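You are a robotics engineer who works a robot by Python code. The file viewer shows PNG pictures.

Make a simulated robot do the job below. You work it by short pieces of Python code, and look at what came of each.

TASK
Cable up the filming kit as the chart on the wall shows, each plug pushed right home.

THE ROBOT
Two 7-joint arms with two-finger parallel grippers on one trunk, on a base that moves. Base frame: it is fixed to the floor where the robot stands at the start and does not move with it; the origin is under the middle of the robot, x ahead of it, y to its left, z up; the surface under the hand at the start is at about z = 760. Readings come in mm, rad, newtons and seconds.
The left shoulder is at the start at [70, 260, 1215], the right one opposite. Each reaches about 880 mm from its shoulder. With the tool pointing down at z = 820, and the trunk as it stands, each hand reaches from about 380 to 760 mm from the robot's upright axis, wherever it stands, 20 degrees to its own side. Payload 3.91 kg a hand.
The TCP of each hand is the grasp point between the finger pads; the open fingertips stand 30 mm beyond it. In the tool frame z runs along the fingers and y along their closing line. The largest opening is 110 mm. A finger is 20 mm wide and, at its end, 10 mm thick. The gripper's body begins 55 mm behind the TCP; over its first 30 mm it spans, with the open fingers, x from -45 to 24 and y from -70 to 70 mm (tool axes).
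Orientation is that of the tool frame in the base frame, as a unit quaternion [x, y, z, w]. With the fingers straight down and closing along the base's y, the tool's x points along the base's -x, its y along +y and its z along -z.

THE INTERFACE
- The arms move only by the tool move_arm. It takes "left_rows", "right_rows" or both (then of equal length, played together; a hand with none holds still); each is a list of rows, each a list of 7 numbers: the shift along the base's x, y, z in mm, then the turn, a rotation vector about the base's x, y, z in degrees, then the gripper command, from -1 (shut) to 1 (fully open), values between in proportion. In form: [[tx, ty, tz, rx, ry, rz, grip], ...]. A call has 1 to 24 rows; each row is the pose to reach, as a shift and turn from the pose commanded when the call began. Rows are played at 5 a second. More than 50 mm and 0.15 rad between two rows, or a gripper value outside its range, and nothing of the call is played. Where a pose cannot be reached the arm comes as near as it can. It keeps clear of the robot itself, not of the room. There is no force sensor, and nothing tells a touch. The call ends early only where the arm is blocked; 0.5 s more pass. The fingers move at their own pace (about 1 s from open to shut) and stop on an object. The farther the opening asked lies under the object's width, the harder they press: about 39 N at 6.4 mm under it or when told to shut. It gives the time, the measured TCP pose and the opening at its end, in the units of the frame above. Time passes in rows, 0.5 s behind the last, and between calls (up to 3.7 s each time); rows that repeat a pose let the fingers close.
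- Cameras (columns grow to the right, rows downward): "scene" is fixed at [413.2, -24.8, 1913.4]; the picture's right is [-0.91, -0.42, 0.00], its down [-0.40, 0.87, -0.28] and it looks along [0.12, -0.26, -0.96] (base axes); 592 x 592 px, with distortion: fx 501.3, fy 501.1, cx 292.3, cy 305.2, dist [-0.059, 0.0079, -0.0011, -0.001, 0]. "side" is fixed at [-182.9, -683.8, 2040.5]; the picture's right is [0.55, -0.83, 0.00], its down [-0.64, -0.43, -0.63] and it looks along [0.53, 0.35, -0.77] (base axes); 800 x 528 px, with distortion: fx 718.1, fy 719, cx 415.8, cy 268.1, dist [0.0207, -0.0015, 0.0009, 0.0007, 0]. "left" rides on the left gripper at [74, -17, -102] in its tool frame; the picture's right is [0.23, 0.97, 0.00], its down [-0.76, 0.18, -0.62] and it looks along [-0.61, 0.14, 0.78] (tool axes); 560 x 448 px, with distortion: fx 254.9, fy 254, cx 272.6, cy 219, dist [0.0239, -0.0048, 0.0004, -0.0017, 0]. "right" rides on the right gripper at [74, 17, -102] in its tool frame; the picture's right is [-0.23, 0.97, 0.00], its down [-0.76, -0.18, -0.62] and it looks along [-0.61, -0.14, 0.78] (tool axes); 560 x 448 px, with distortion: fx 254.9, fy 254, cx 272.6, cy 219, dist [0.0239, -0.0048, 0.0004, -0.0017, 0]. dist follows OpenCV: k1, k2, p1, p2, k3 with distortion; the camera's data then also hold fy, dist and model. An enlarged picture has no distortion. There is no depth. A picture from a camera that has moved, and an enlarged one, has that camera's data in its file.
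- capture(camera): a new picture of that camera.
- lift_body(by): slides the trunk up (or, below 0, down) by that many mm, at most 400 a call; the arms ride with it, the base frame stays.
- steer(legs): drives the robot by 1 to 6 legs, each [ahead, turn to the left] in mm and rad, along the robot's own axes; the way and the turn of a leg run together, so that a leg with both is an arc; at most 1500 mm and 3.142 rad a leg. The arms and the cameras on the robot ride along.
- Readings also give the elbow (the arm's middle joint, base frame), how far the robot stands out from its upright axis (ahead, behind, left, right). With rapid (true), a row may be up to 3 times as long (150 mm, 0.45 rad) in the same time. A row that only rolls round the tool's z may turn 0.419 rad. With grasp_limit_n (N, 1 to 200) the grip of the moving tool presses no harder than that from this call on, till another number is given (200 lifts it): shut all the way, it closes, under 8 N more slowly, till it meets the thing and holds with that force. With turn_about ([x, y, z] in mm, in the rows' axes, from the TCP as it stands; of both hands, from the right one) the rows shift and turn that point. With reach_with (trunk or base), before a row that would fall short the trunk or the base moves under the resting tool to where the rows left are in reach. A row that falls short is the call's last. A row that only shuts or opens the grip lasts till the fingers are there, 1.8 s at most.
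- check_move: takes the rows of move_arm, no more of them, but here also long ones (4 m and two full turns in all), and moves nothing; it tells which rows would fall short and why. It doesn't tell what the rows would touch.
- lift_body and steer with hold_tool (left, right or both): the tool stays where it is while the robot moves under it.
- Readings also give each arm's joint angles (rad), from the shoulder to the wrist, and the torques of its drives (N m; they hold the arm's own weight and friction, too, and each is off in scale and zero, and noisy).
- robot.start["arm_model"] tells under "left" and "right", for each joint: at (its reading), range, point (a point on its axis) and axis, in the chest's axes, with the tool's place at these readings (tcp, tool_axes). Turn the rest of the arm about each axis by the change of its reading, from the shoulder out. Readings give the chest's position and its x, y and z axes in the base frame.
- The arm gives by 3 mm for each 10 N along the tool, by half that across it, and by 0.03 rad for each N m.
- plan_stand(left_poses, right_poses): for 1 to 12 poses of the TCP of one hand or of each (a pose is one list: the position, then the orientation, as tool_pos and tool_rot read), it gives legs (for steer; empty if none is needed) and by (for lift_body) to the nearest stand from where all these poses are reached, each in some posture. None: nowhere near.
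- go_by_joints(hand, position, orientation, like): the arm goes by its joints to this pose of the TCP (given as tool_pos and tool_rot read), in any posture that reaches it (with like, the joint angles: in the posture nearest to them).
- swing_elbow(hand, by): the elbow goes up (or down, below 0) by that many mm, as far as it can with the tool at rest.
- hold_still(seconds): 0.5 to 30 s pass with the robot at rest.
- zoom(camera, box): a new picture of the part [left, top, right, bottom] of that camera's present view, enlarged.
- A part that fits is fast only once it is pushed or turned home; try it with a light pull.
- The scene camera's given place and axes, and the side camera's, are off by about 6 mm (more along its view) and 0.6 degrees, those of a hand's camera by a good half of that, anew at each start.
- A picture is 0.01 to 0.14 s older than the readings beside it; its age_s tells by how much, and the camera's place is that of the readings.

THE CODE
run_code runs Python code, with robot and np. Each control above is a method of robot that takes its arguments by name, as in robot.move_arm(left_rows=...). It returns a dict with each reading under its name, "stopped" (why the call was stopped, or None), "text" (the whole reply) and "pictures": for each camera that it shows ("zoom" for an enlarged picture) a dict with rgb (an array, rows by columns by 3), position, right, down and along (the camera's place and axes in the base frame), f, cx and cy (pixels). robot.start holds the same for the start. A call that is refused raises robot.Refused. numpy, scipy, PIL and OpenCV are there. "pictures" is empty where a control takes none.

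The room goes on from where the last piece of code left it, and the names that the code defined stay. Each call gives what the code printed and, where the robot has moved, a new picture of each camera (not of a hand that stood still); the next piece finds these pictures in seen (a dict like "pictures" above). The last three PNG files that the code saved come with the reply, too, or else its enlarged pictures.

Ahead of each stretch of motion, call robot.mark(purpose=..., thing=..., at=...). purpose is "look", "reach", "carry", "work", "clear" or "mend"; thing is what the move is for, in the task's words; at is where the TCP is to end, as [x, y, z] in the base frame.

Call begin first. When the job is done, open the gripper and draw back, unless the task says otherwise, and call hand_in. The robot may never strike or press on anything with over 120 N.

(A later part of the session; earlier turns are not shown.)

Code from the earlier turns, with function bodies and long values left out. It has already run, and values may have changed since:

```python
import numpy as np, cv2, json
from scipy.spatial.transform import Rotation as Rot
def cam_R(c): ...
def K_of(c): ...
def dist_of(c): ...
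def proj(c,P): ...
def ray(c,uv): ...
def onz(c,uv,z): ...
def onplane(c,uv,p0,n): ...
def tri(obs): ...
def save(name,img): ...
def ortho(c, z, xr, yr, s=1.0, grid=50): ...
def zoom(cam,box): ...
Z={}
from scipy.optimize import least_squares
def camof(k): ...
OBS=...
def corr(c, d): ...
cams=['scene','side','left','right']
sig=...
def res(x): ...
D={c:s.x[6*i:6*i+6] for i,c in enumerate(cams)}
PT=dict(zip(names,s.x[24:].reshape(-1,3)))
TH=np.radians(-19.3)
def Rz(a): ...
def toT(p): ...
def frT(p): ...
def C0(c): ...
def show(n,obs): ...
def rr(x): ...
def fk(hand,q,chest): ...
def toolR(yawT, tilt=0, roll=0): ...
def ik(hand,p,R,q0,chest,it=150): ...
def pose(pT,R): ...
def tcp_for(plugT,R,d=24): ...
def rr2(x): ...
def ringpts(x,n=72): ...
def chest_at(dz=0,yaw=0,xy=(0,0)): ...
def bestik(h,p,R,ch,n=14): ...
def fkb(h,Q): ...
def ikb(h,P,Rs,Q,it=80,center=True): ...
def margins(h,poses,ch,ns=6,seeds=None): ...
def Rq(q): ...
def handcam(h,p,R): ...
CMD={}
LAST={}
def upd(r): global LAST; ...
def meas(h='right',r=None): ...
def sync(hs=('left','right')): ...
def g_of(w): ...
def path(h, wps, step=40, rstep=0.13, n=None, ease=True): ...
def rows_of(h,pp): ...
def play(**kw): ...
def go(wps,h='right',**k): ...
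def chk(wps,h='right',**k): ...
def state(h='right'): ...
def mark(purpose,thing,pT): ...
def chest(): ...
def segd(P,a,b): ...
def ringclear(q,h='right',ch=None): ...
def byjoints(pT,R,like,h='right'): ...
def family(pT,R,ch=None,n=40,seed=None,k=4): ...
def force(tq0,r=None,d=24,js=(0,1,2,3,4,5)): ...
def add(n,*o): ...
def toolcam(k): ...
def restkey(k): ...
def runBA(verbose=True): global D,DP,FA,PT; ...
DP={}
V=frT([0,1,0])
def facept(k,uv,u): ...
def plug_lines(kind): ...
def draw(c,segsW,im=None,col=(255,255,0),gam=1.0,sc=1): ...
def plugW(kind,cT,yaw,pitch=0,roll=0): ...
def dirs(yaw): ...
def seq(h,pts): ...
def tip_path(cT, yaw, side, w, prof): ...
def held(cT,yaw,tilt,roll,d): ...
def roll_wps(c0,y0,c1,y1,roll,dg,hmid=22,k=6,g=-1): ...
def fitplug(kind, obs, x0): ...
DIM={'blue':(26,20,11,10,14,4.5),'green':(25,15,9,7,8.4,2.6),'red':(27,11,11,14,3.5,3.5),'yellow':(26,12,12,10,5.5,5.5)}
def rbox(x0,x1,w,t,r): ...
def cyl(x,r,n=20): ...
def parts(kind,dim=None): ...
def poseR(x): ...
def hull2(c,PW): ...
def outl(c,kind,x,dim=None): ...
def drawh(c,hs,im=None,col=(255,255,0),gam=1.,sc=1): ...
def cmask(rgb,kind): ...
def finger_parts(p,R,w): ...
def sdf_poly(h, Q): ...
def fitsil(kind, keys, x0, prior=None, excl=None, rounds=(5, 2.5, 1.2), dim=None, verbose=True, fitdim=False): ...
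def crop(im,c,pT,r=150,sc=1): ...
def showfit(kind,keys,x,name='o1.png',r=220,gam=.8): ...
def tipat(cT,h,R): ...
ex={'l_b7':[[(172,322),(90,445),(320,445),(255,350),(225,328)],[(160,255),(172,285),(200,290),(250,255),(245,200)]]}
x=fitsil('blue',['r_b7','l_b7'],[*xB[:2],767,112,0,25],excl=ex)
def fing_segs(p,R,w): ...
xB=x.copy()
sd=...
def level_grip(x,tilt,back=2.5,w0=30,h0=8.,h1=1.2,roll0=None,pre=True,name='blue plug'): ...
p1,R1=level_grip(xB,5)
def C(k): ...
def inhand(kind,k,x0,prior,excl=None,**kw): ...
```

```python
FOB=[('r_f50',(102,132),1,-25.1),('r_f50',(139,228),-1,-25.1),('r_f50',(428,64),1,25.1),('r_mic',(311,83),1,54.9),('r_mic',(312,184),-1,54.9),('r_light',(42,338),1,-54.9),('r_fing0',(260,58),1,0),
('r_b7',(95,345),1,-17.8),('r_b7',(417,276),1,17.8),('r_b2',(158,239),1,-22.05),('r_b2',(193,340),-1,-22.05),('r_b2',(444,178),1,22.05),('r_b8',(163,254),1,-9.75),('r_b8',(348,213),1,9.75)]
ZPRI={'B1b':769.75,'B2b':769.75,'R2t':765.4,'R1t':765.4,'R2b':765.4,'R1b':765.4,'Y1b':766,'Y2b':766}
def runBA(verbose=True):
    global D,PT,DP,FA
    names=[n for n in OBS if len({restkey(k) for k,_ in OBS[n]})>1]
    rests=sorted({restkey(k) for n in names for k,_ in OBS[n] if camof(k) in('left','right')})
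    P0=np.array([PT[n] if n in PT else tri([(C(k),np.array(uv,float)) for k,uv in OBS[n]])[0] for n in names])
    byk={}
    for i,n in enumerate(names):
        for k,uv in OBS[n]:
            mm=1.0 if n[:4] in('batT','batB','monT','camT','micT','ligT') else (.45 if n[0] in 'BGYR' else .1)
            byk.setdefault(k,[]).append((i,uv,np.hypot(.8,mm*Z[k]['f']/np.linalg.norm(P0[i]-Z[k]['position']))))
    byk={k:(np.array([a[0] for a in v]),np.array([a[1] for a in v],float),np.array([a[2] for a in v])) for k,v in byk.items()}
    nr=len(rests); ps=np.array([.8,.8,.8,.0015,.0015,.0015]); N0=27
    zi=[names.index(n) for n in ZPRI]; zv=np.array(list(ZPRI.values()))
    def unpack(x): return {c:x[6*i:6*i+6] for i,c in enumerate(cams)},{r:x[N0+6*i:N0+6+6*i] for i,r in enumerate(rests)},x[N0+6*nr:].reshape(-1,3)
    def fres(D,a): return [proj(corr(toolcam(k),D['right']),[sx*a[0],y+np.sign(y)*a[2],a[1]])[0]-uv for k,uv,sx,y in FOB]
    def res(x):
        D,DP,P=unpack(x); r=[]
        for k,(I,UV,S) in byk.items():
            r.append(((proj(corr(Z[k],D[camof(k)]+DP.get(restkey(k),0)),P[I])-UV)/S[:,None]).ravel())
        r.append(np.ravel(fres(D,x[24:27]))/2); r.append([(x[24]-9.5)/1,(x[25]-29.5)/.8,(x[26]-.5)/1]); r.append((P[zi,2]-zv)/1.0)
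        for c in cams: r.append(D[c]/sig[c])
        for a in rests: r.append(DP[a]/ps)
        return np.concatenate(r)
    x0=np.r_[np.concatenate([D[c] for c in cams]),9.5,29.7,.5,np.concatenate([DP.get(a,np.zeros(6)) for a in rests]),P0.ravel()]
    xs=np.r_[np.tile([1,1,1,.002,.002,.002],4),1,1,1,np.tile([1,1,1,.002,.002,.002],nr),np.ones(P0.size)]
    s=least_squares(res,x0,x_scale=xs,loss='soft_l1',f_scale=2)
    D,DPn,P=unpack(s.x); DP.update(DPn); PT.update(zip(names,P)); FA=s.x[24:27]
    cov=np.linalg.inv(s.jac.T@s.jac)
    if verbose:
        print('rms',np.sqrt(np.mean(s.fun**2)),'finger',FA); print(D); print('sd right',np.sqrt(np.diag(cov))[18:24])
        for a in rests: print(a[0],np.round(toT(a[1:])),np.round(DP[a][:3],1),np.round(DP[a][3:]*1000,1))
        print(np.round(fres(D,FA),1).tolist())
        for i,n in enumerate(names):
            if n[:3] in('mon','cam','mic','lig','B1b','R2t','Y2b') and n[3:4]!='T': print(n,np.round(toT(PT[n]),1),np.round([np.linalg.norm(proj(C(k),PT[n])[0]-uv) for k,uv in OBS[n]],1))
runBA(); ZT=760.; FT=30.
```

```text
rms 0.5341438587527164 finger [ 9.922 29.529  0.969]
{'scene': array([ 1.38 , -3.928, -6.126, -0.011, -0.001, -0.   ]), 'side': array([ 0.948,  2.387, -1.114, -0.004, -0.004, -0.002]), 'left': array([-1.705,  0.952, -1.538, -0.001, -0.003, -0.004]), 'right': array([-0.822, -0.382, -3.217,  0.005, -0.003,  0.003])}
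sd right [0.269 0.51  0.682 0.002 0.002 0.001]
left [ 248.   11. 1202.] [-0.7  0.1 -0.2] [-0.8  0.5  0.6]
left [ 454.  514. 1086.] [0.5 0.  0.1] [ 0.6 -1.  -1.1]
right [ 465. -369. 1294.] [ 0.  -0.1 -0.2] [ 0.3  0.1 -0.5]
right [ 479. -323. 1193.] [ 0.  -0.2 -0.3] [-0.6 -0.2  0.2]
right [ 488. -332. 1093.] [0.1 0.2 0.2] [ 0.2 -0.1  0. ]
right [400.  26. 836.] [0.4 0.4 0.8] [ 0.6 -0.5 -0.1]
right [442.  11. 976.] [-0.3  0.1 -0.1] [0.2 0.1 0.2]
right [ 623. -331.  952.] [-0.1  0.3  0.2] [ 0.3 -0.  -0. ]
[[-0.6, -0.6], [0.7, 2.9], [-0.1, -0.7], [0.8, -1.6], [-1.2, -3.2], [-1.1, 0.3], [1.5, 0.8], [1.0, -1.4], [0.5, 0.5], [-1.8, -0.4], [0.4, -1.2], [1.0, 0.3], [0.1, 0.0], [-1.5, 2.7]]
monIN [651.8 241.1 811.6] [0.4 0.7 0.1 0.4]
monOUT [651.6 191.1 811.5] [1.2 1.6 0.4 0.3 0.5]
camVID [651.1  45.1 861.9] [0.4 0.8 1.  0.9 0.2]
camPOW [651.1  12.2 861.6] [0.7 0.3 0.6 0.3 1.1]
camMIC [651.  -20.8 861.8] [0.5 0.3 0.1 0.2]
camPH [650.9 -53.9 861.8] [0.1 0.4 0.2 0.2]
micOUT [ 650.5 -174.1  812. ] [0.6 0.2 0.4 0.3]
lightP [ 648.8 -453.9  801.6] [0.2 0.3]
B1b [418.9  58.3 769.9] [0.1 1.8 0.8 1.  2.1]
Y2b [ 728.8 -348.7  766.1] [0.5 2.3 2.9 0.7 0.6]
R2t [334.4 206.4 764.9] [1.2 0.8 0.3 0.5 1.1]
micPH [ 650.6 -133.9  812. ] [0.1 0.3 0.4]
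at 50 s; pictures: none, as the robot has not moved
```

```python
DIM['blue']=(25.7,19.6,10.5,10,14,4.5)
xs=fitsil('blue',['r_b1z','l_blue','side_plugs','sc_blue'],[402.6,73.6,769.8,136.5,0,90],fitdim=True,rounds=(2,1))
xs2=fitsil('blue',['r_b1z','l_blue','l_blue1','sc_blue'],[375.4,44.0,769.8,137,0,90],fitdim=True,rounds=(2,1))
xs3=fitsil('blue',['r_b7','l_b7'],[464.6,148.5,768.8,110,0,26],excl=ex,fitdim=True,rounds=(2,1))
def padmask(k,w,grow=1.2):
    Z['T:'+k]=Z[k]; c=C('T:'+k); o=[]
    for s in(-1,1):
        P=np.array([[u,s*(w/2+y),z] for u in(-10.3,10.3) for y in(-grow,12) for z in(-30.3,40)]); o.append(hull2(c,frT(P)))
    return o
xh=inhand('blue','r_b9',[4.6,0,-26,0,-5,0],[10,.3,10,.5,10,10],excl=padmask('r_b9',18.9),rounds=(2,1))
xh2=inhand('blue','r_b9',[4.6,0,-26,0,-5,0],[10,2,.1,2,.1,10],excl=padmask('r_b9',18.9),rounds=(2,1))
```

```text
blue [402.36  73.85 769.86 136.87  -0.62  90.55] dim [25.35 19.29 10.72] {'r_b1z': (155, 0.1), 'l_blue': (262, 0.33), 'side_plugs': (253, 0.29), 'sc_blue': (205, 0.19)}
blue [375.3   44.22 769.52 137.13  -0.01  91.36] dim [25.52 19.9  10.46] {'r_b1z': (198, 0.51), 'l_blue': (271, 0.1), 'l_blue1': (149, 0.16), 'sc_blue': (208, 0.14)}
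blue [464.75 148.47 767.53 109.9   -0.57  22.57] dim [25.75 19.62 10.75] {'r_b7': (168, 0.06), 'l_b7': (91, 0.1)}
blue [  4.07  -0.11 -27.05   0.02  -3.29  -0.91] dim [25.7 19.6 10.5] {'T:r_b9': (290, 0.03)}
blue [  3.46   0.04 -26.    -0.17  -5.    -1.19] dim [25.7 19.6 10.5] {'T:r_b9': (286, 0.04)}
at 50 s; pictures: o1.png
```

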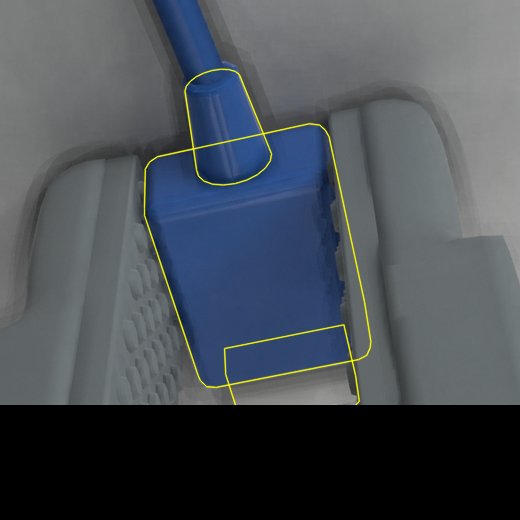

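```python
F0=np.diag([-1.,1,-1])
def place(xh,cT,yaw=0,pitch=0,roll=0):
    A=poseR([0,0,0,yaw,pitch,roll])@poseR(xh).T
    return np.array(cT,float)-A@xh[:3], Rz(TH)@A@F0
def tiplen(kind): return DIM[kind][0]/2+DIM[kind][3]
def plug_now(xh,p=None,R=None):
    if p is None: p,R=meas()
    A=Rz(TH).T@R@F0; c=toT(p)+A@xh[:3]; e=Rot.from_matrix(A@poseR(xh)).as_euler('ZYX',degrees=True); return np.r_[c,e[0],-e[1],e[2]]
xh=np.array([3.5,0,-26.05,0,-5,-.8])
S=toT(PT['camVID']); pre=S-[tiplen('blue')+10,0,0]
w=[(*place(xh,[465,146,790],108),-1),(*place(xh,[490,110,840],75),-1),(*place(xh,[550,60,862],25),-1),(*place(xh,pre-[22,0,0]),-1)]
pp=path('right',w,step=30,rstep=.125)+seq('right',[(*place(xh,pre-[s,0,0]),-1) for s in(10,3,0)])
print(len(pp),robot.check_move(right_rows=rows_of('right',pp))['text'])
mark('carry','blue plug',place(xh,pre)[0])
play(right=pp)
Z['r_v1']=zoom('right',[215,140,340,240])
Z['l_v1']=zoom('left',[390,10,483,85])
```

```text
20 every row is in reach
right t 54.1 T [612.2  45.1 887.5] err [-0.3  0.4  0. ] [0.24 0.18 0.33] w 18.9 q [ 0.95  0.62 -1.28  1.34 -1.3  -0.53  2.74] elb [ 537. -187. 1207.] tq [21.61, 5.49, 5.12, 2.77, 0.2, -0.05, 0.02]
at 54 s; pictures: scene, right, side, 140_zoom.png, 141_zoom.png
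```

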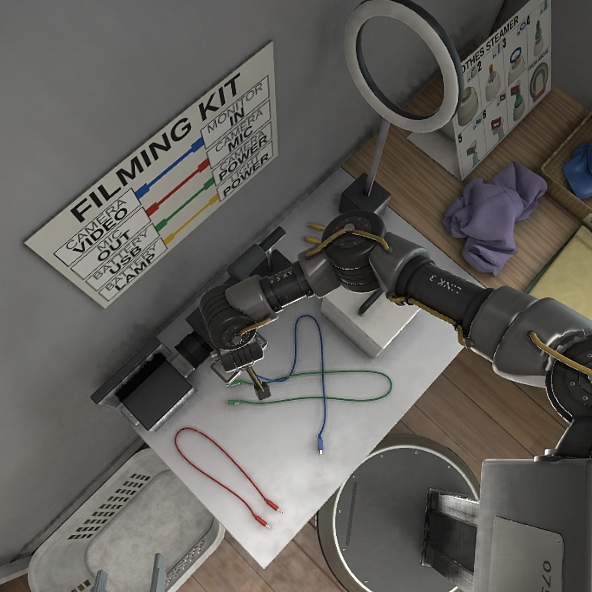

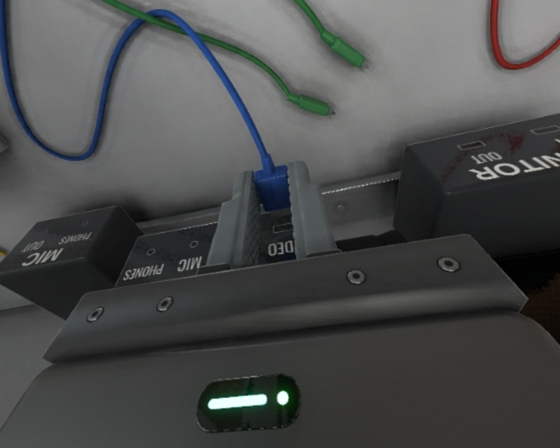

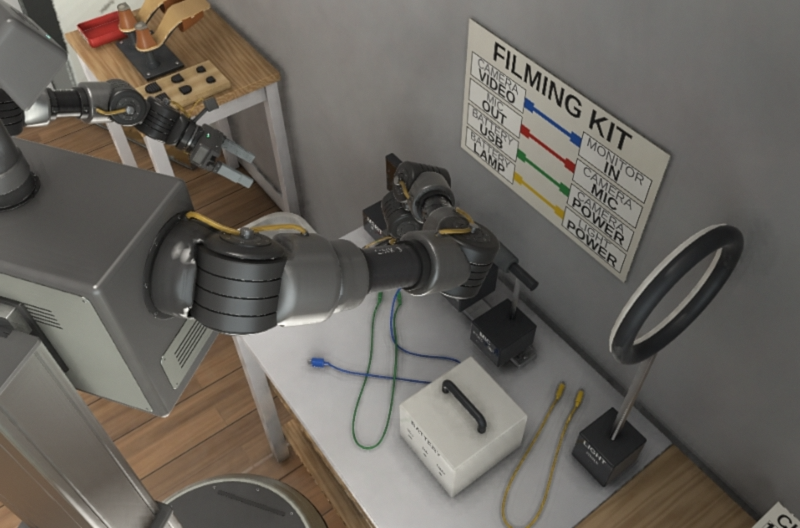

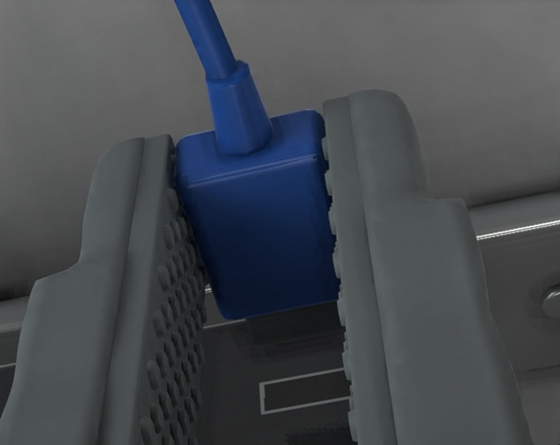

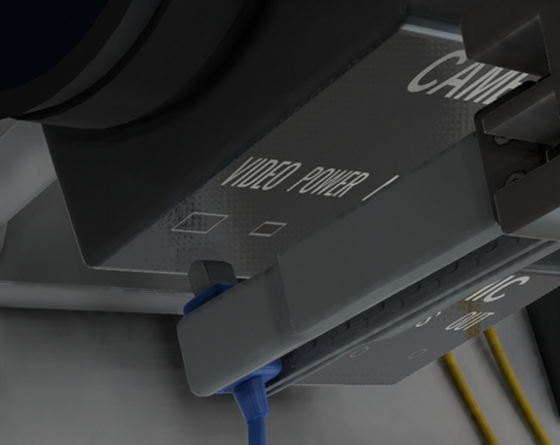

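```python
from scipy.ndimage import map_coordinates, gaussian_filter
SK={'monIN':('r',16.5,6.7),'monOUT':('r',16.5,6.7),'camVID':('r',16.5,6.7),'camPOW':('r',10.8,4.7),'camMIC':('c',5.8),'camPH':('c',5.8),'micOUT':('c',5.8),'micPH':('c',5.8),'lightP':('c',7.8),'batUSB':('r',10.8,4.7),'batFAN':('c',7.8),'batLAMP':('c',7.8)}
def sock_pts(n,grow=0,N=48):
    s=SK[n]
    if s[0]=='c': a=np.linspace(0,2*np.pi,N,endpoint=False); q=(s[1]/2+grow)*np.stack([np.cos(a),np.sin(a)],1)
    else:
        a,b=s[1]/2+grow,s[2]/2+grow; t=np.linspace(-1,1,N//3,endpoint=False); t2=np.linspace(-1,1,N//6,endpoint=False)
        q=np.vstack([np.c_[t*a,0*t-b],np.c_[0*t2+a,t2*b],np.c_[-t*a,0*t+b],np.c_[0*t2-a,-t2*b]])
    return PT[n]+q[:,:1]*V+q[:,1:]*np.array([0,0,1.])
ZN=[0]
def zoomat(cam,pW,w=None):
    # 6x enlargement centred on a base-frame point
    c=robot.capture(camera=cam)['pictures'][cam]; H,W_=c['rgb'].shape[:2]; u,v=proj(corr(c,D[cam]),pW)[0]
    w=w or int(np.ceil(W_/6)); h=int(round(w*H/W_)); l=int(np.clip(u-w/2,0,W_-w)); t=int(np.clip(v-h/2,0,H-h))
    ZN[0]+=1; k={'scene':'sc','side':'side','left':'l','right':'r'}[cam]+'_a%d'%ZN[0]; Z[k]=zoom(cam,[l,t,l+w,t+h]); return k
def findsock(k,n,mm=3.5):
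    c=C(k); g=gaussian_filter(c['rgb'].astype(float).mean(2),.7); sc=c['f']/np.linalg.norm(PT[n]-c['position'])
    dark=n.startswith('bat')
    q0,qi,qo=[proj(c,sock_pts(n,gr)) for gr in((-.9,-1.4,.6) if dark else (0,-.9,.9))]
    def score(d):
        f=lambda q:map_coordinates(g,[(q[None,:,1]+d[:,1:]),(q[None,:,0]+d[:,:1])],order=1,mode='nearest')
        a=(f(qo)-f(q0)) if dark else f(q0)-np.maximum(f(qi),f(qo))
        return np.tanh(a/(60 if dark else 25)).mean(1)
    r=mm*sc; G=np.array([(a,b) for a in np.arange(-r,r,.7) for b in np.arange(-r,r,.7)]); s=score(G); d=G[s.argmax()]
    G=d+np.array([(a,b) for a in np.arange(-2,2.01,.2) for b in np.arange(-2,2.01,.2)]); s=score(G); wt=np.maximum(s-s.max()*.93,0); d=(G*wt[:,None]).sum(0)/wt.sum()
    return proj(c,PT[n])[0]+d, s.max(), d/sc
def register(obs,st=.9,sr=.002):
    k0=obs[0][0]; rk=restkey(k0); cam=camof(k0); ps=np.array([st]*3+[sr]*3)
    def rs(d): return np.concatenate([(proj(corr(Z[k],D[cam]+d),PT[n])[0]-uv)/np.hypot(.5,.12*Z[k]['f']/np.linalg.norm(PT[n]-Z[k]['position'])) for k,n,uv in obs]+[d/ps])
    s=least_squares(rs,np.zeros(6),x_scale=ps); DP[rk]=s.x; print(cam,'reg',np.round(s.x[:3],2),np.round(s.x[3:]*1e3,1),'res',np.round(s.fun[:-6],1)); return s.x
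def lookreg(cam,names,kk=None,minscore=.2,keep=True):
    obs=[]; ims=[]
    for n in names:
        k=(kk or {}).get(n) or zoomat(cam,PT[n]); uv,s,dmm=findsock(k,n); print(' ',n,round(s,2),np.round(dmm,2),end=';')
        c=C(k); im=drawh(c,[proj(c,sock_pts(n,.8))+uv-proj(c,PT[n])[0]],gam=.7); u,v=uv.astype(int); im=np.pad(im,((90,90),(90,90),(0,0))); ims.append(im[np.clip(v,0,im.shape[0]-180):,np.clip(u,0,im.shape[1]-180):][:180,:180])
        if s>minscore:
            obs.append((k,n,uv))
            if keep: add(n,(k,tuple(uv)))
    print(); register(obs); return np.hstack(ims)
def toolpose(k):
    # true tool pose implied by a registered right-camera picture
    c=C(k); t=corr(toolcam(k),D['right']); R=cam_R(c).T@cam_R(t); return c['position']-R@t['position'],R
a=lookreg('right',['camVID','camMIC','camPH','monOUT','micPH'],{'camVID':'r_v1'})
b=lookreg('left',['camVID','camPOW','monIN','monOUT'],{'camVID':'l_v1','camPOW':'l_v1'})
save('o2.png',np.hstack([a,b]))
xh1=inhand('blue','r_v1',xh,[10,2,.1,2,.1,10],excl=padmask('r_v1',18.9),rounds=(2,1))
xw=plug_now(xh,*toolpose('r_v1')); print('plug',xw,'tip',xw[:3]+poseR(xw)[:,0]*tiplen('blue')-S)
showfit('blue',['r_v1','l_v1'],xw,gam=.6)
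```

```text
camVID 0.63 [0.26 0.36];  camMIC 0.93 [-0.18  0.57];  camPH 0.97 [-0.1   0.56];  monOUT 0.9 [-0.25  0.83];  micPH 0.73 [-0.34  0.46];
right reg [-0.33 -0.34  0.04] [-0.7 -1.7  0.5] res [-1.5  0.8  1.1 -0.7 -0.  -0.4  0.3 -0.1 -0.2  0.4]
  camVID 0.56 [-0.27  0.54];  camPOW 0.68 [0.33 0.47];  monIN 0.79 [-0.38  0.45];  monOUT 0.76 [-0.09  0.32];
left reg [ 0.56 -0.38  0.24] [-0.2  0.5  0.5] res [ 1.2 -0.3 -1.3  0.1  0.7 -0.3 -0.6  0.5]
blue [  3.63  -0.06 -26.04   0.48  -4.99  -0.06] dim [25.7 19.6 10.5] {'T:r_v1': (226, 0.08)}
plug [618.263  45.251 861.125   0.31   -0.115   0.33 ] tip [-10.007   0.321  -0.771]
at 54 s; pictures: o2.png, o1.png
```

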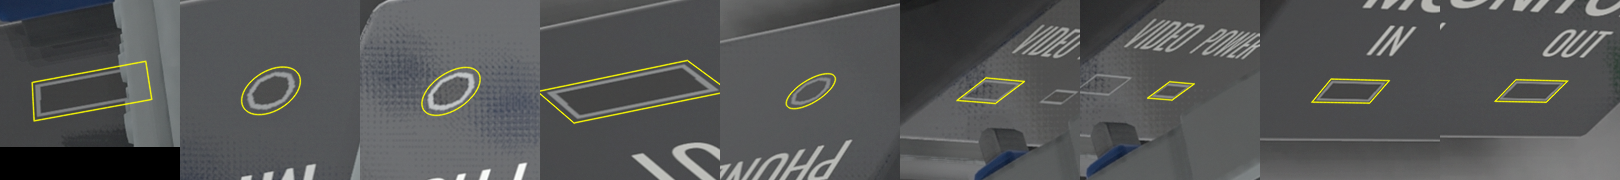

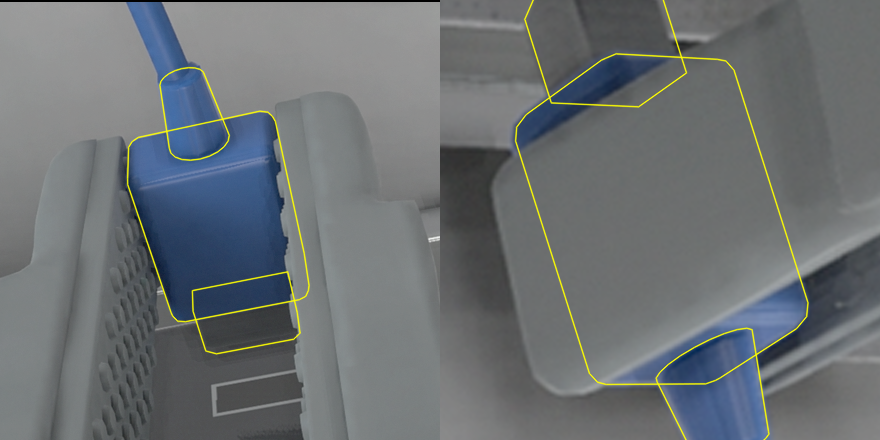

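```python
exl=[[(178,322),(195,392),(215,398),(500,232),(480,140),(270,268)]]
x2=fitsil('blue',['r_v1','l_v1'],xw,prior=[3,3,3,1,2,2],excl={'r_v1':padmask('r_v1',18.9),'l_v1':exl},rounds=(1.5,.8))
print('tip',x2[:3]+poseR(x2)[:,0]*tiplen('blue')-S)
def showtip(kind,keys,x,n,name='o1.png',r=200,gam=.6):
    o=[]
    for k in keys:
        c=C(k); sc=max(1,int(round(11*np.linalg.norm(frT(x[:3])-c['position'])/c['f'])))
        im=drawh(c,[],gam=gam,sc=sc); raw=im.copy(); im=drawh(c,outl(c,kind,x)[::2],im=im,sc=sc)
        if n: im=drawh(c,[proj(c,sock_pts(n))],im=im,col=(0,255,255),sc=sc)
        t=x[:3]+poseR(x)[:,0]*(tiplen(kind)-2); o.append(np.vstack([crop(raw,c,t,r,sc),crop(im,c,t,r,sc)]))
    save(name,np.hstack(o))
showtip('blue',['r_v1','l_v1'],x2,'camVID')
```

```text
blue [618.5   45.22 861.07   0.83  -0.46   0.23] dim [25.7 19.6 10.5] {'r_v1': (225, 0.09), 'l_v1': (106, 0.11)}
tip [-9.77   0.504 -0.961]
at 54 s; pictures: o1.png
```

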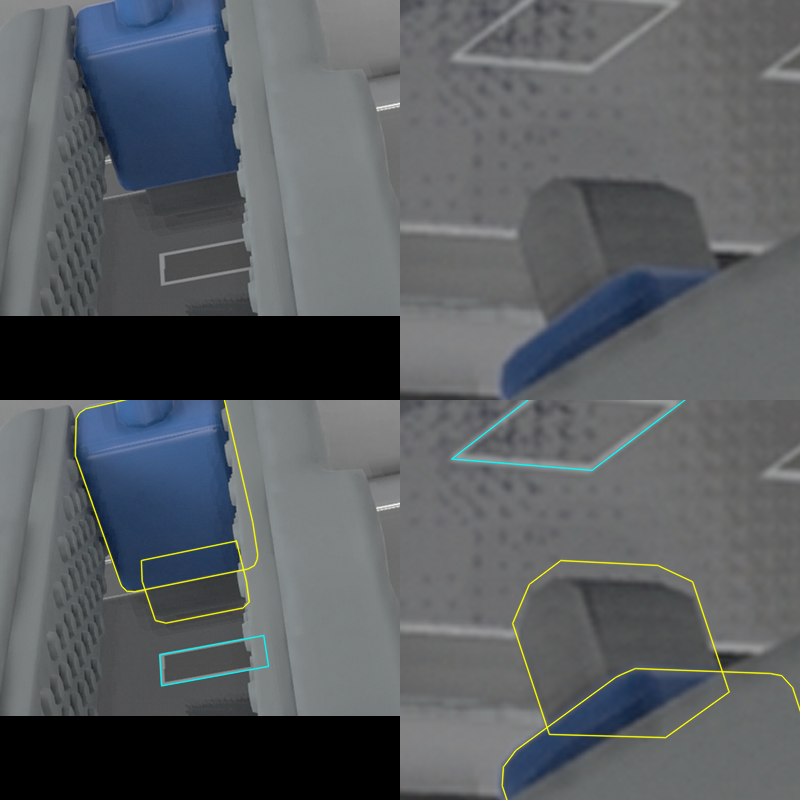

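```python
DIM['blue']=(25.7,19.6,10.5,9,14,4.5)
def cmdT(h='right'): return toT(CMD[h][0]),CMD[h][1]
def shift(d,n=None,step=3.,g=None,**k):
    p,R=cmdT(); return go([(p+np.array(d,float),R,g)],n=n or max(1,int(np.ceil(np.linalg.norm(d)/step))),ease=False,**k)
tq0=np.array(LAST['right_joint torques']); p0,R0=cmdT()
p0=p0+[0,-.4,.85]
mark('work','blue plug into camera VIDEO',p0+[20,0,0])
play(right=seq('right',[(p0+[s,0,0],R0,-1) for s in(3,6,8.5,10.5,12.5,14.5,16)]))
print('F',force(tq0))
Z['r_v2']=zoom('right',[215,140,340,240]); Z['l_v2']=zoom('left',[390,10,483,85])
```

```text
right t 55.8 T [625.5  43.4 887.4] err [-3.  -0.9 -0.9] [0.29 0.54 0.46] w 18.9 q [ 0.96  0.61 -1.28  1.28 -1.28 -0.5   2.68] elb [ 541. -182. 1206.] tq [25.91, 7.06, 6.25, 1.0, 0.62, -1.04, 0.05]
F [ 5.  -0.8  2.9]
at 56 s; pictures: scene, right, side, 156_zoom.png, 157_zoom.png
```

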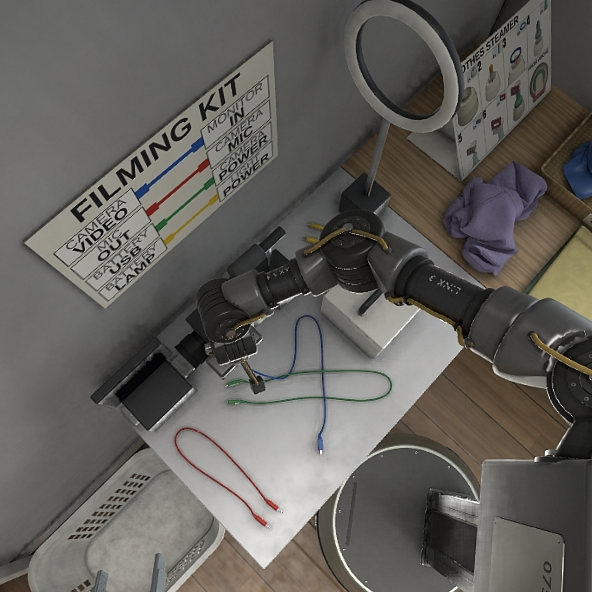

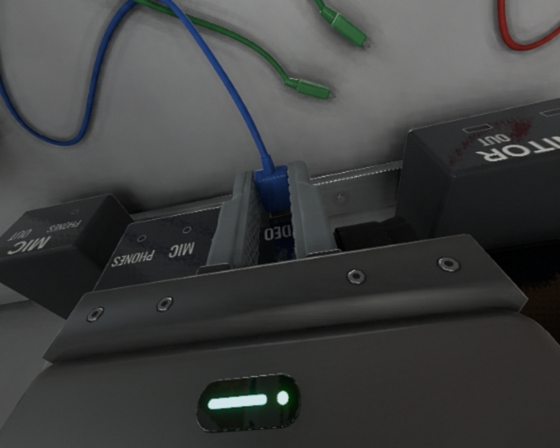

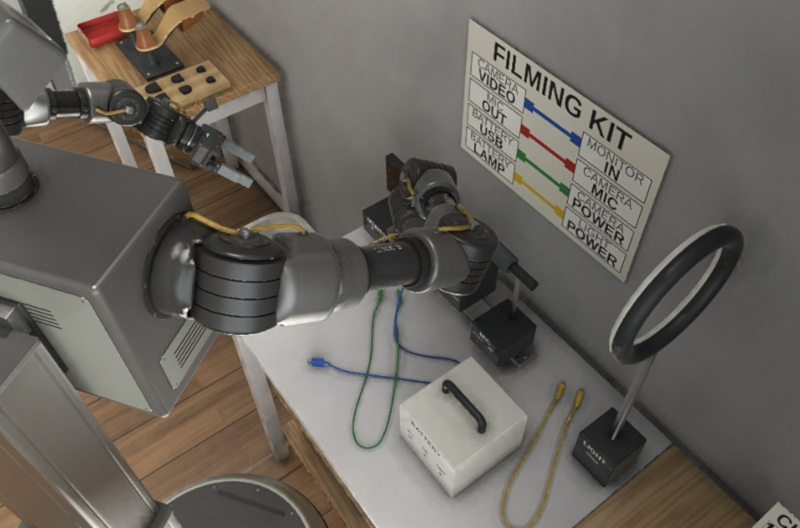

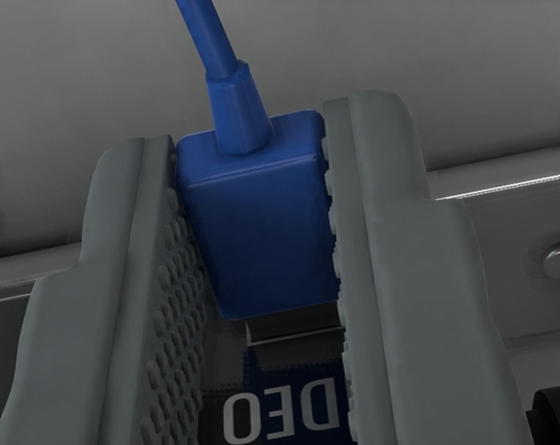

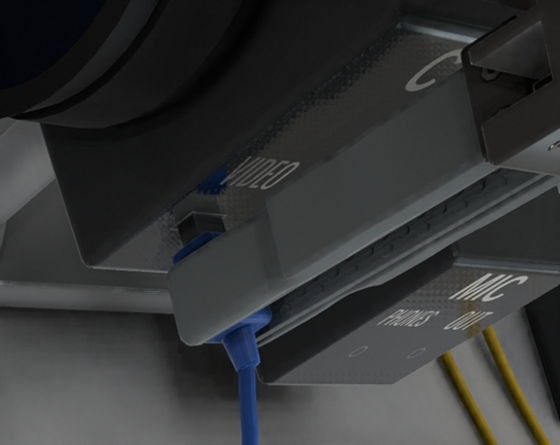

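```python
shift([13,0,0],step=2.2)
print('F',force(tq0))
Z['r_v3']=zoom('right',[215,140,340,240]); Z['l_v3']=zoom('left',[390,10,483,85])
```

```text
right t 57.3 T [632.8  43.6 889.4] err [-8.7 -0.7  1.1] [ 0.12  0.97 -0.01] w 18.9 q [ 0.98  0.6  -1.27  1.22 -1.28 -0.48  2.64] elb [ 542. -172. 1210.] tq [33.39, 10.47, 8.17, -0.92, 2.67, -3.32, -0.01]
F [17.8  0.6  5.1]
at 57 s; pictures: scene, right, side, 160_zoom.png, 161_zoom.png
```

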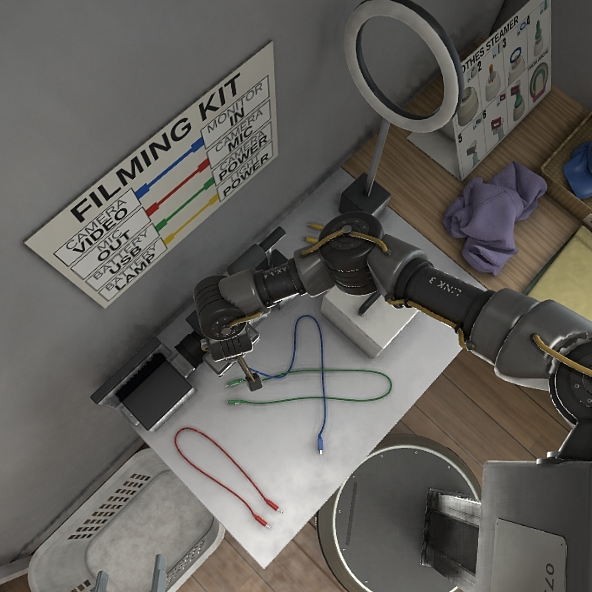

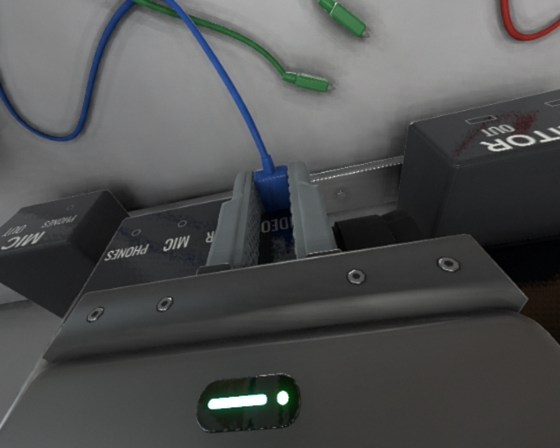

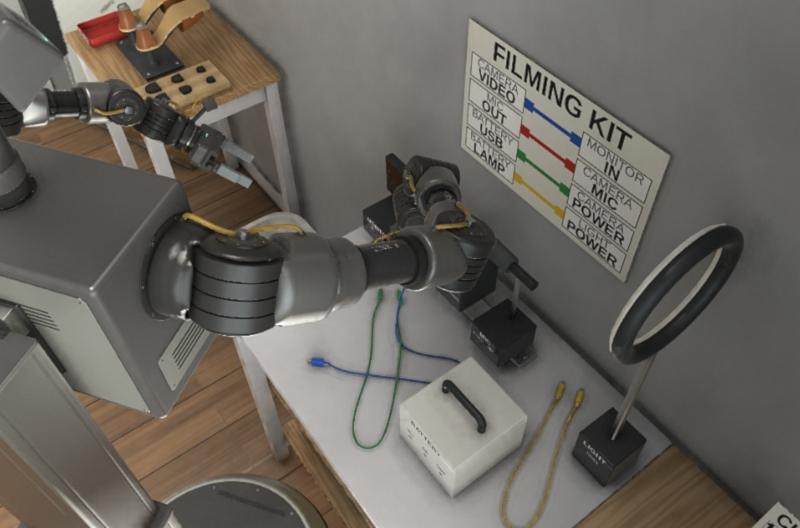

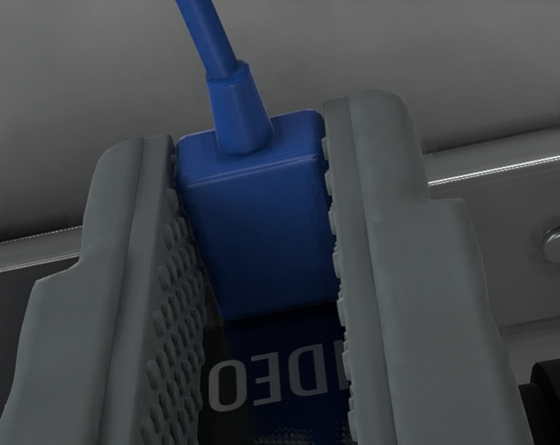

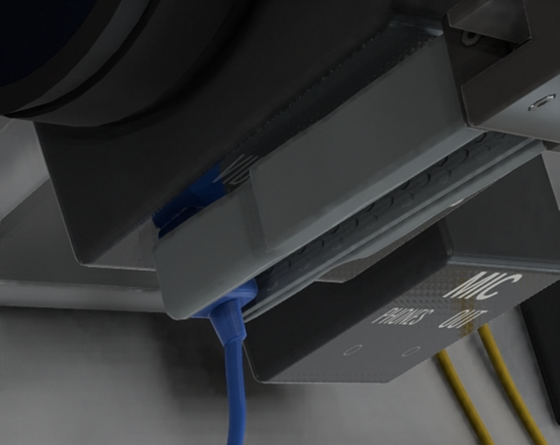

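```python
def seat(kind,k,n,xh,names,w=None):
    a=lookreg('right',names,keep=False)
    xh1=inhand(kind,k,xh,[10,2,.1,2,3,10],excl=padmask(k,w or LAST['right_gripper_width']),rounds=(2,1))
    xw=plug_now(xh1,*toolpose(k)); g=xw[:3]+poseR(xw)[:,0]*DIM[kind][0]/2-toT(PT[n]); print('plug',np.round(xw,1),'body front - socket',np.round(g,2)); return xw
xw=seat('blue','r_v3','camVID',xh,['camMIC','camPH','monOUT','micPH'])
home=toT(meas()[0]); p,R=cmdT()
mark('work','blue plug, light pull',home)
play(right=seq('right',[(np.r_[u,p[1:]],R,-1) for u in(home[0]+4,home[0]+.5,home[0]-1.5,home[0]-2.5)]))
print('F',force(tq0))
Z['r_v4']=zoom('right',[215,140,340,240])
xw=seat('blue','r_v4','camVID',xh,['camMIC','camPH','monOUT','micPH'])
```

```text
camMIC 0.94 [0.94 0.41];  camPH 0.98 [1.08 0.38];  monOUT 0.88 [1.54 0.6 ];  micPH 0.64 [0.95 0.19];
right reg [-1.03 -0.48  0.17] [ 0.6 -0.3  0.9] res [ 0.2 -0.4 -0.7 -0.2 -0.   0.   0.4  0.4]
blue [  3.72  -0.21 -26.05   0.25  -2.13  -0.93] dim [25.7 19.6 10.5] {'T:r_v3': (154, 0.07)}
plug [638.6  44.6 862.3   0.3   1.7   0.1] body front - socket [ 0.29 -0.36  0.83]
right t 58.3 T [631.   44.9 887.9] err [ 0.7  0.6 -0.4] [ 0.34 -0.27 -0.14] w 18.9 q [ 0.96  0.61 -1.27  1.27 -1.28 -0.51  2.67] elb [ 537. -177. 1210.] tq [21.36, 4.31, 5.0, 3.28, -0.25, 0.46, 0.09]
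F [-3.  -0.4  2. ]
  camMIC 0.94 [0.76 1.34];  camPH 0.98 [0.88 1.44];  monOUT 0.88 [0.73 1.49];  micPH 0.67 [0.55 1.59];
right reg [-0.98 -1.13  0.04] [-0.2 -1.3 -0.8] res [ 0.  -0.4 -0.8 -0.3  0.1  0.1  0.5  0.3]
blue [  3.75  -0.24 -26.05   0.32  -0.62  -0.64] dim [25.7 19.6 10.5] {'T:r_v4': (154, 0.08)}
plug [638.6  44.7 861.9   0.1   4.5   0.5] body front - socket [ 0.31 -0.32  1.09]
at 58 s; pictures: scene, left, side, o1.png
```

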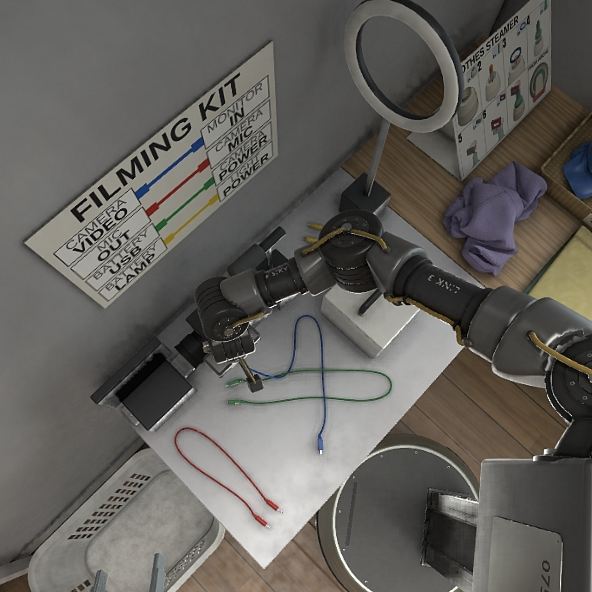

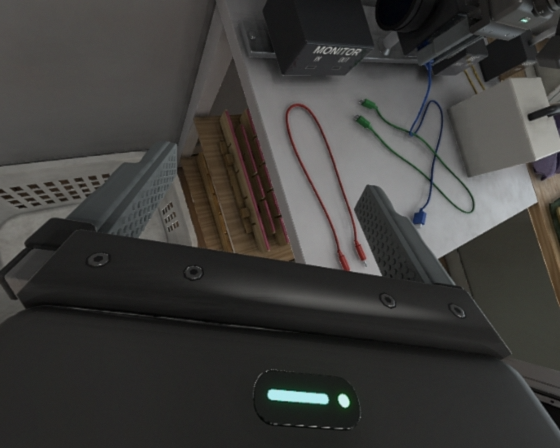

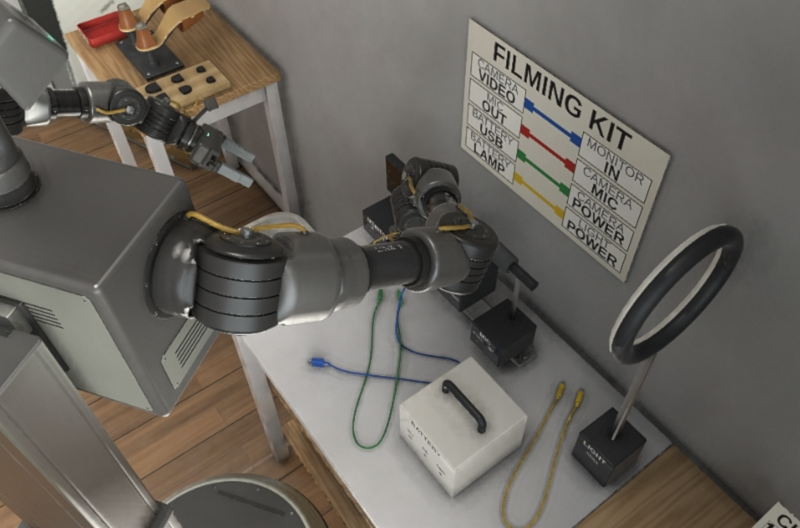

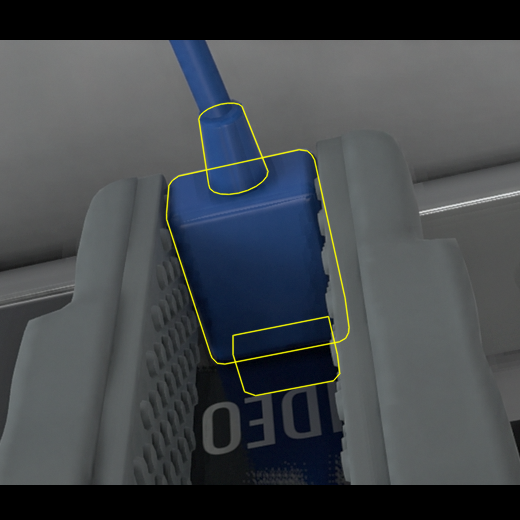

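```python
sd=[np.array(LAST['right_joint angles']),np.array([1.1,.3,-1.8,1.4,-1.0,-.4,1.0]),np.array([.9,.1,-1.0,.8,-1.1,-1.,2.0]),np.array([1.1,.1,-1.7,.8,-1.,-.3,2.3]),np.array([.9,.4,-1.8,1.,-.3,.6,2.3])]
TT=[('B2',[375,44,770],137,0,0),('r54y10',[440,160,772],10,0,54),('r54y30',[440,160,772],30,0,54),('r-20y20',[440,160,767],20,8,-20),('r-20y45',[440,160,767],45,8,-20),('mon5',[640,241,812],0,5,0),('mon10',[640,241,812],0,10,0),('pre10',[610,241,812],0,10,0)]
print([t[0] for t in TT])
for dz in(40,70,100,130,170):
    ps=[(frT(tcp_for(p,toolR(y,t,r),28)),toolR(y,t,r)) for _,p,y,t,r in TT]
    m,Q,pts=margins('right',ps,chest_at(dz,.262),seeds=sd); print(dz,np.round(m,2),np.round(Q[1],2),np.round(Q[6],2),np.round(toT(pts[1,3])),np.round(toT(pts[1,4])))
k=zoomat('scene',frT([375,44,770])); k2=zoomat('side',frT([375,44,770]))
xB2=fitsil('blue',[k,k2],[375.3,44.2,769.8,137,0,90]); showfit('blue',[k,k2],xB2)
```

```text
['B2', 'r54y10', 'r54y30', 'r-20y20', 'r-20y45', 'mon5', 'mon10', 'pre10']
40 [ 0.38  0.7   0.8  -1.   -1.    0.23  0.37  0.27] [ 0.43  0.77 -1.04  1.81 -0.48 -0.18  2.27] [ 0.83 -0.04 -0.15  0.89 -1.01 -1.6   1.74] [ 452. -301.  998.] [492. -79. 936.]
70 [ 0.39  0.79  0.85 -1.   -1.    0.16  0.28  0.36] [ 0.41  0.74 -1.07  1.72 -0.43 -0.13  2.21] [ 0.86  0.01 -0.32  0.78 -0.99 -1.43  1.81] [ 446. -294. 1019.] [488. -79. 939.]
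100 [ 0.41  0.85  0.91 -1.    0.07  0.11  0.19  0.35] [ 0.39  0.7  -1.08  1.62 -0.4  -0.08  2.15] [ 0.88  0.03 -0.45  0.69 -0.9  -1.29  1.8 ] [ 437. -286. 1037.] [485. -78. 941.]
130 [0.44 0.91 0.82 0.19 0.29 0.06 0.11 0.23] [ 0.37  0.65 -1.09  1.5  -0.38 -0.02  2.09] [ 0.86  0.01 -0.5   0.61 -0.73 -1.21  1.66] [ 427. -275. 1055.] [482. -76. 945.]
170 [ 0.49  0.84  0.64  0.35  0.46 -0.17  0.    0.1 ] [ 0.39  0.6  -1.17  1.34 -0.31  0.08  2.05] [ 0.81 -0.05 -0.42  0.5  -0.31 -1.16  1.24] [ 423. -255. 1086.] [478. -73. 950.]
blue [374.86  44.85 770.44 137.23  -0.26  91.68] dim [25.7 19.6 10.5] {'sc_a15': (204, 0.14), 'side_a16': (257, 0.13)}
at 58 s; pictures: o1.png
```

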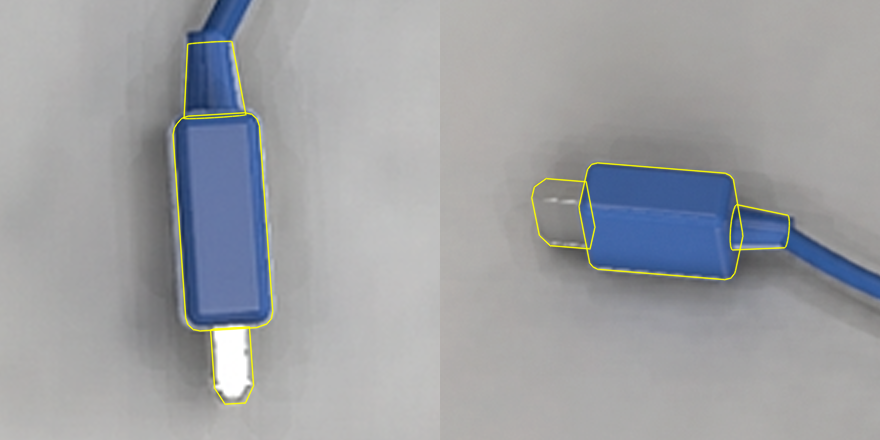

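```python
p,R=cmdT(); p=np.r_[631.3,p[1:]]
mark('clear','blue plug',p+[-30,0,30])
pp=seq('right',[(p,R,g_of(28))]*3); play(right=pp)
cB2=np.array([375.2,44.4,769.8]); yB2=137.1; DG=31.8
pg,Rg=held(cB2,yB2,0,0,DG)
w=[(p+[-3,0,18],R,g_of(28)),(p+[-45,0,30],toolR(10,4),g_of(28)),([430,44,880],toolR(110),g_of(26)),(pg+[0,0,40],Rg,g_of(24))]
pp=path('right',w,step=32,rstep=.14)[:-1]+seq('right',[(pg+[0,0,s],Rg,g_of(24)) for s in(40,22,10,3,0)])
print(len(pp),robot.check_move(right_rows=rows_of('right',pp[-24:]))['text'])
mark('reach','blue plug',pg)
play(right=pp)
Z['r_c1']=zoom('right',[222,120,322,215])
k=zoomat('left',PT['camVID']); k=zoomat('side',PT['camVID'])
```

```text
right t 59.4 T [631.5  43.8 888.8] err [ 0.2 -0.5  0.5] [ 0.34 -0.27 -0.14] w 27.9 q [ 0.96  0.61 -1.27  1.27 -1.28 -0.51  2.67] elb [ 541. -181. 1209.] tq [22.62, 4.36, 4.94, 2.11, 0.25, 0.1, 0.03]
23 every row is in reach
right t 64.3 T [375.5  43.7 802.3] err [ 0.3 -0.7  0.7] [-0.2   0.16 -0.06] w 25.1 q [ 0.94  0.44 -1.91  1.72 -1.03 -0.64  0.98] elb [ 512. -127. 1167.] tq [17.26, 1.38, 3.77, 3.53, 0.13, 0.01, 0.05]
at 64 s; pictures: scene, right, side, 189_zoom.png, 191_zoom.png, 193_zoom.png
```

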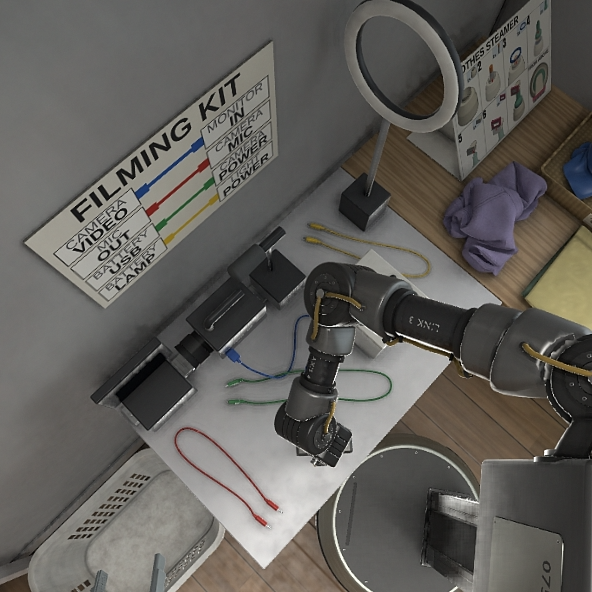

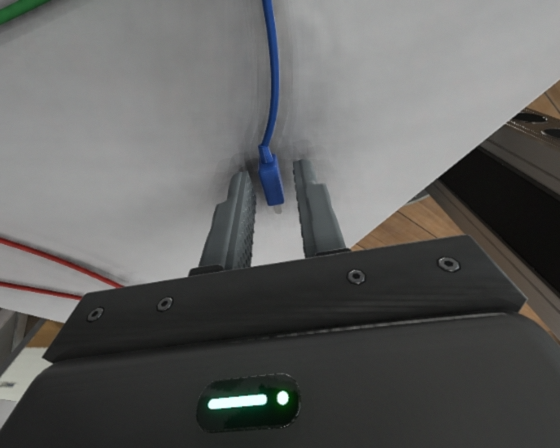

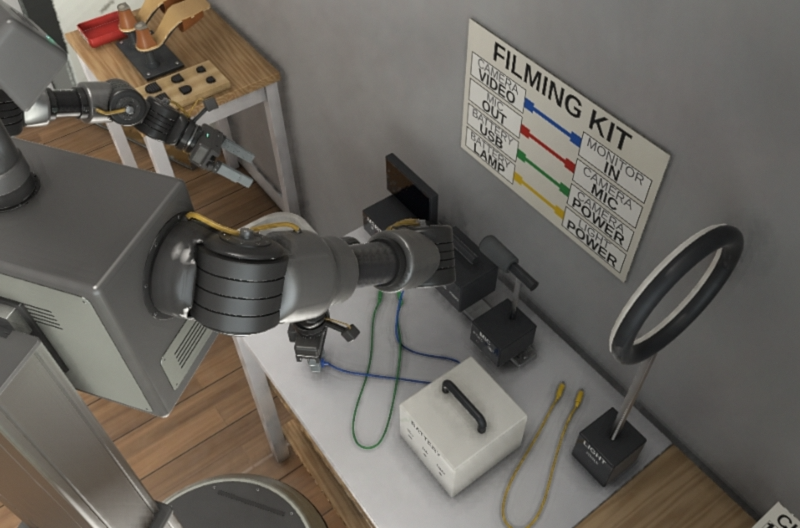

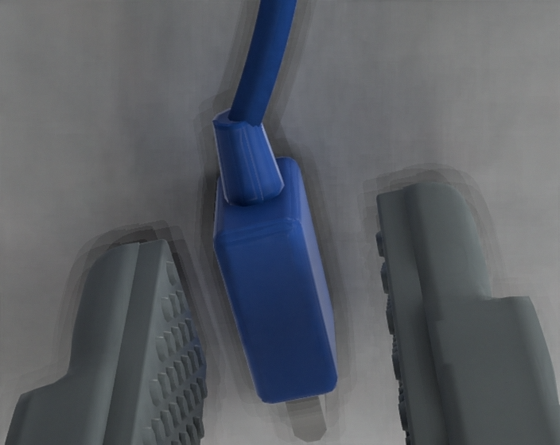

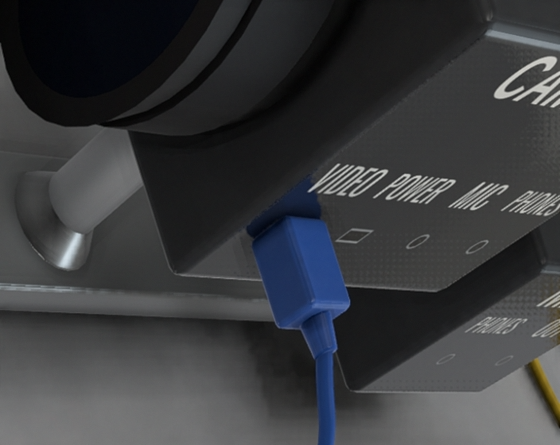

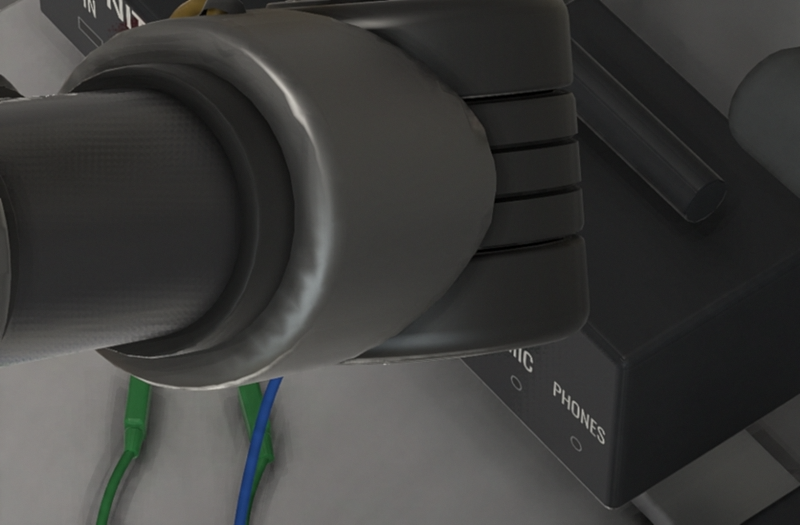

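```python
go([(pg,Rg,-1)],n=1,grasp_limit_n=15)
cS=np.array([440,160,ZT+14.3]); ROLL=57; yS=20
w=[(*held(c,y,0,r,DG),-1) for c,y,r in(([374,47,ZT+20],135,0),([366,88,ZT+28],105,0),([380,128,ZT+30],70,13),([410,150,ZT+29],40,36),([440,160,ZT+24],yS,ROLL))]
p1,R1=held(cS,yS,0,ROLL,DG)
pp=path('right',w,step=20,rstep=.135)+seq('right',[(p1+[0,0,s],R1,-1) for s in(4,1,0)])
print(len(pp),robot.check_move(right_rows=rows_of('right',pp[:24]))['text'])
mark('work','blue plug',p1)
play(right=pp)
Z['r_c2']=zoom('right',[222,120,322,215]); k=zoomat('scene',frT(cS))
```

```text
right t 65.8 T [375.9  44.  802.2] err [ 0.7 -0.4  0.6] [-0.18  0.27 -0.06] w 10.0 q [ 0.94  0.44 -1.91  1.72 -1.03 -0.64  0.98] elb [ 512. -127. 1167.] tq [17.08, 1.07, 3.66, 3.27, 0.13, 0.09, 0.05]
22 every row is in reach
right t 70.5 T [449.3 134.9 790.5] err [ 0.2 -0.1 -1.1] [ 0.55  0.07 -0.24] w 10.0 q [ 0.44  0.57 -1.14  1.2  -0.49  0.29  1.9 ] elb [ 436. -236. 1090.] tq [15.15, 5.62, 3.45, 4.4, 0.63, 0.86, 0.07]
at 71 s; pictures: scene, right, side, 198_zoom.png, 200_zoom.png
```

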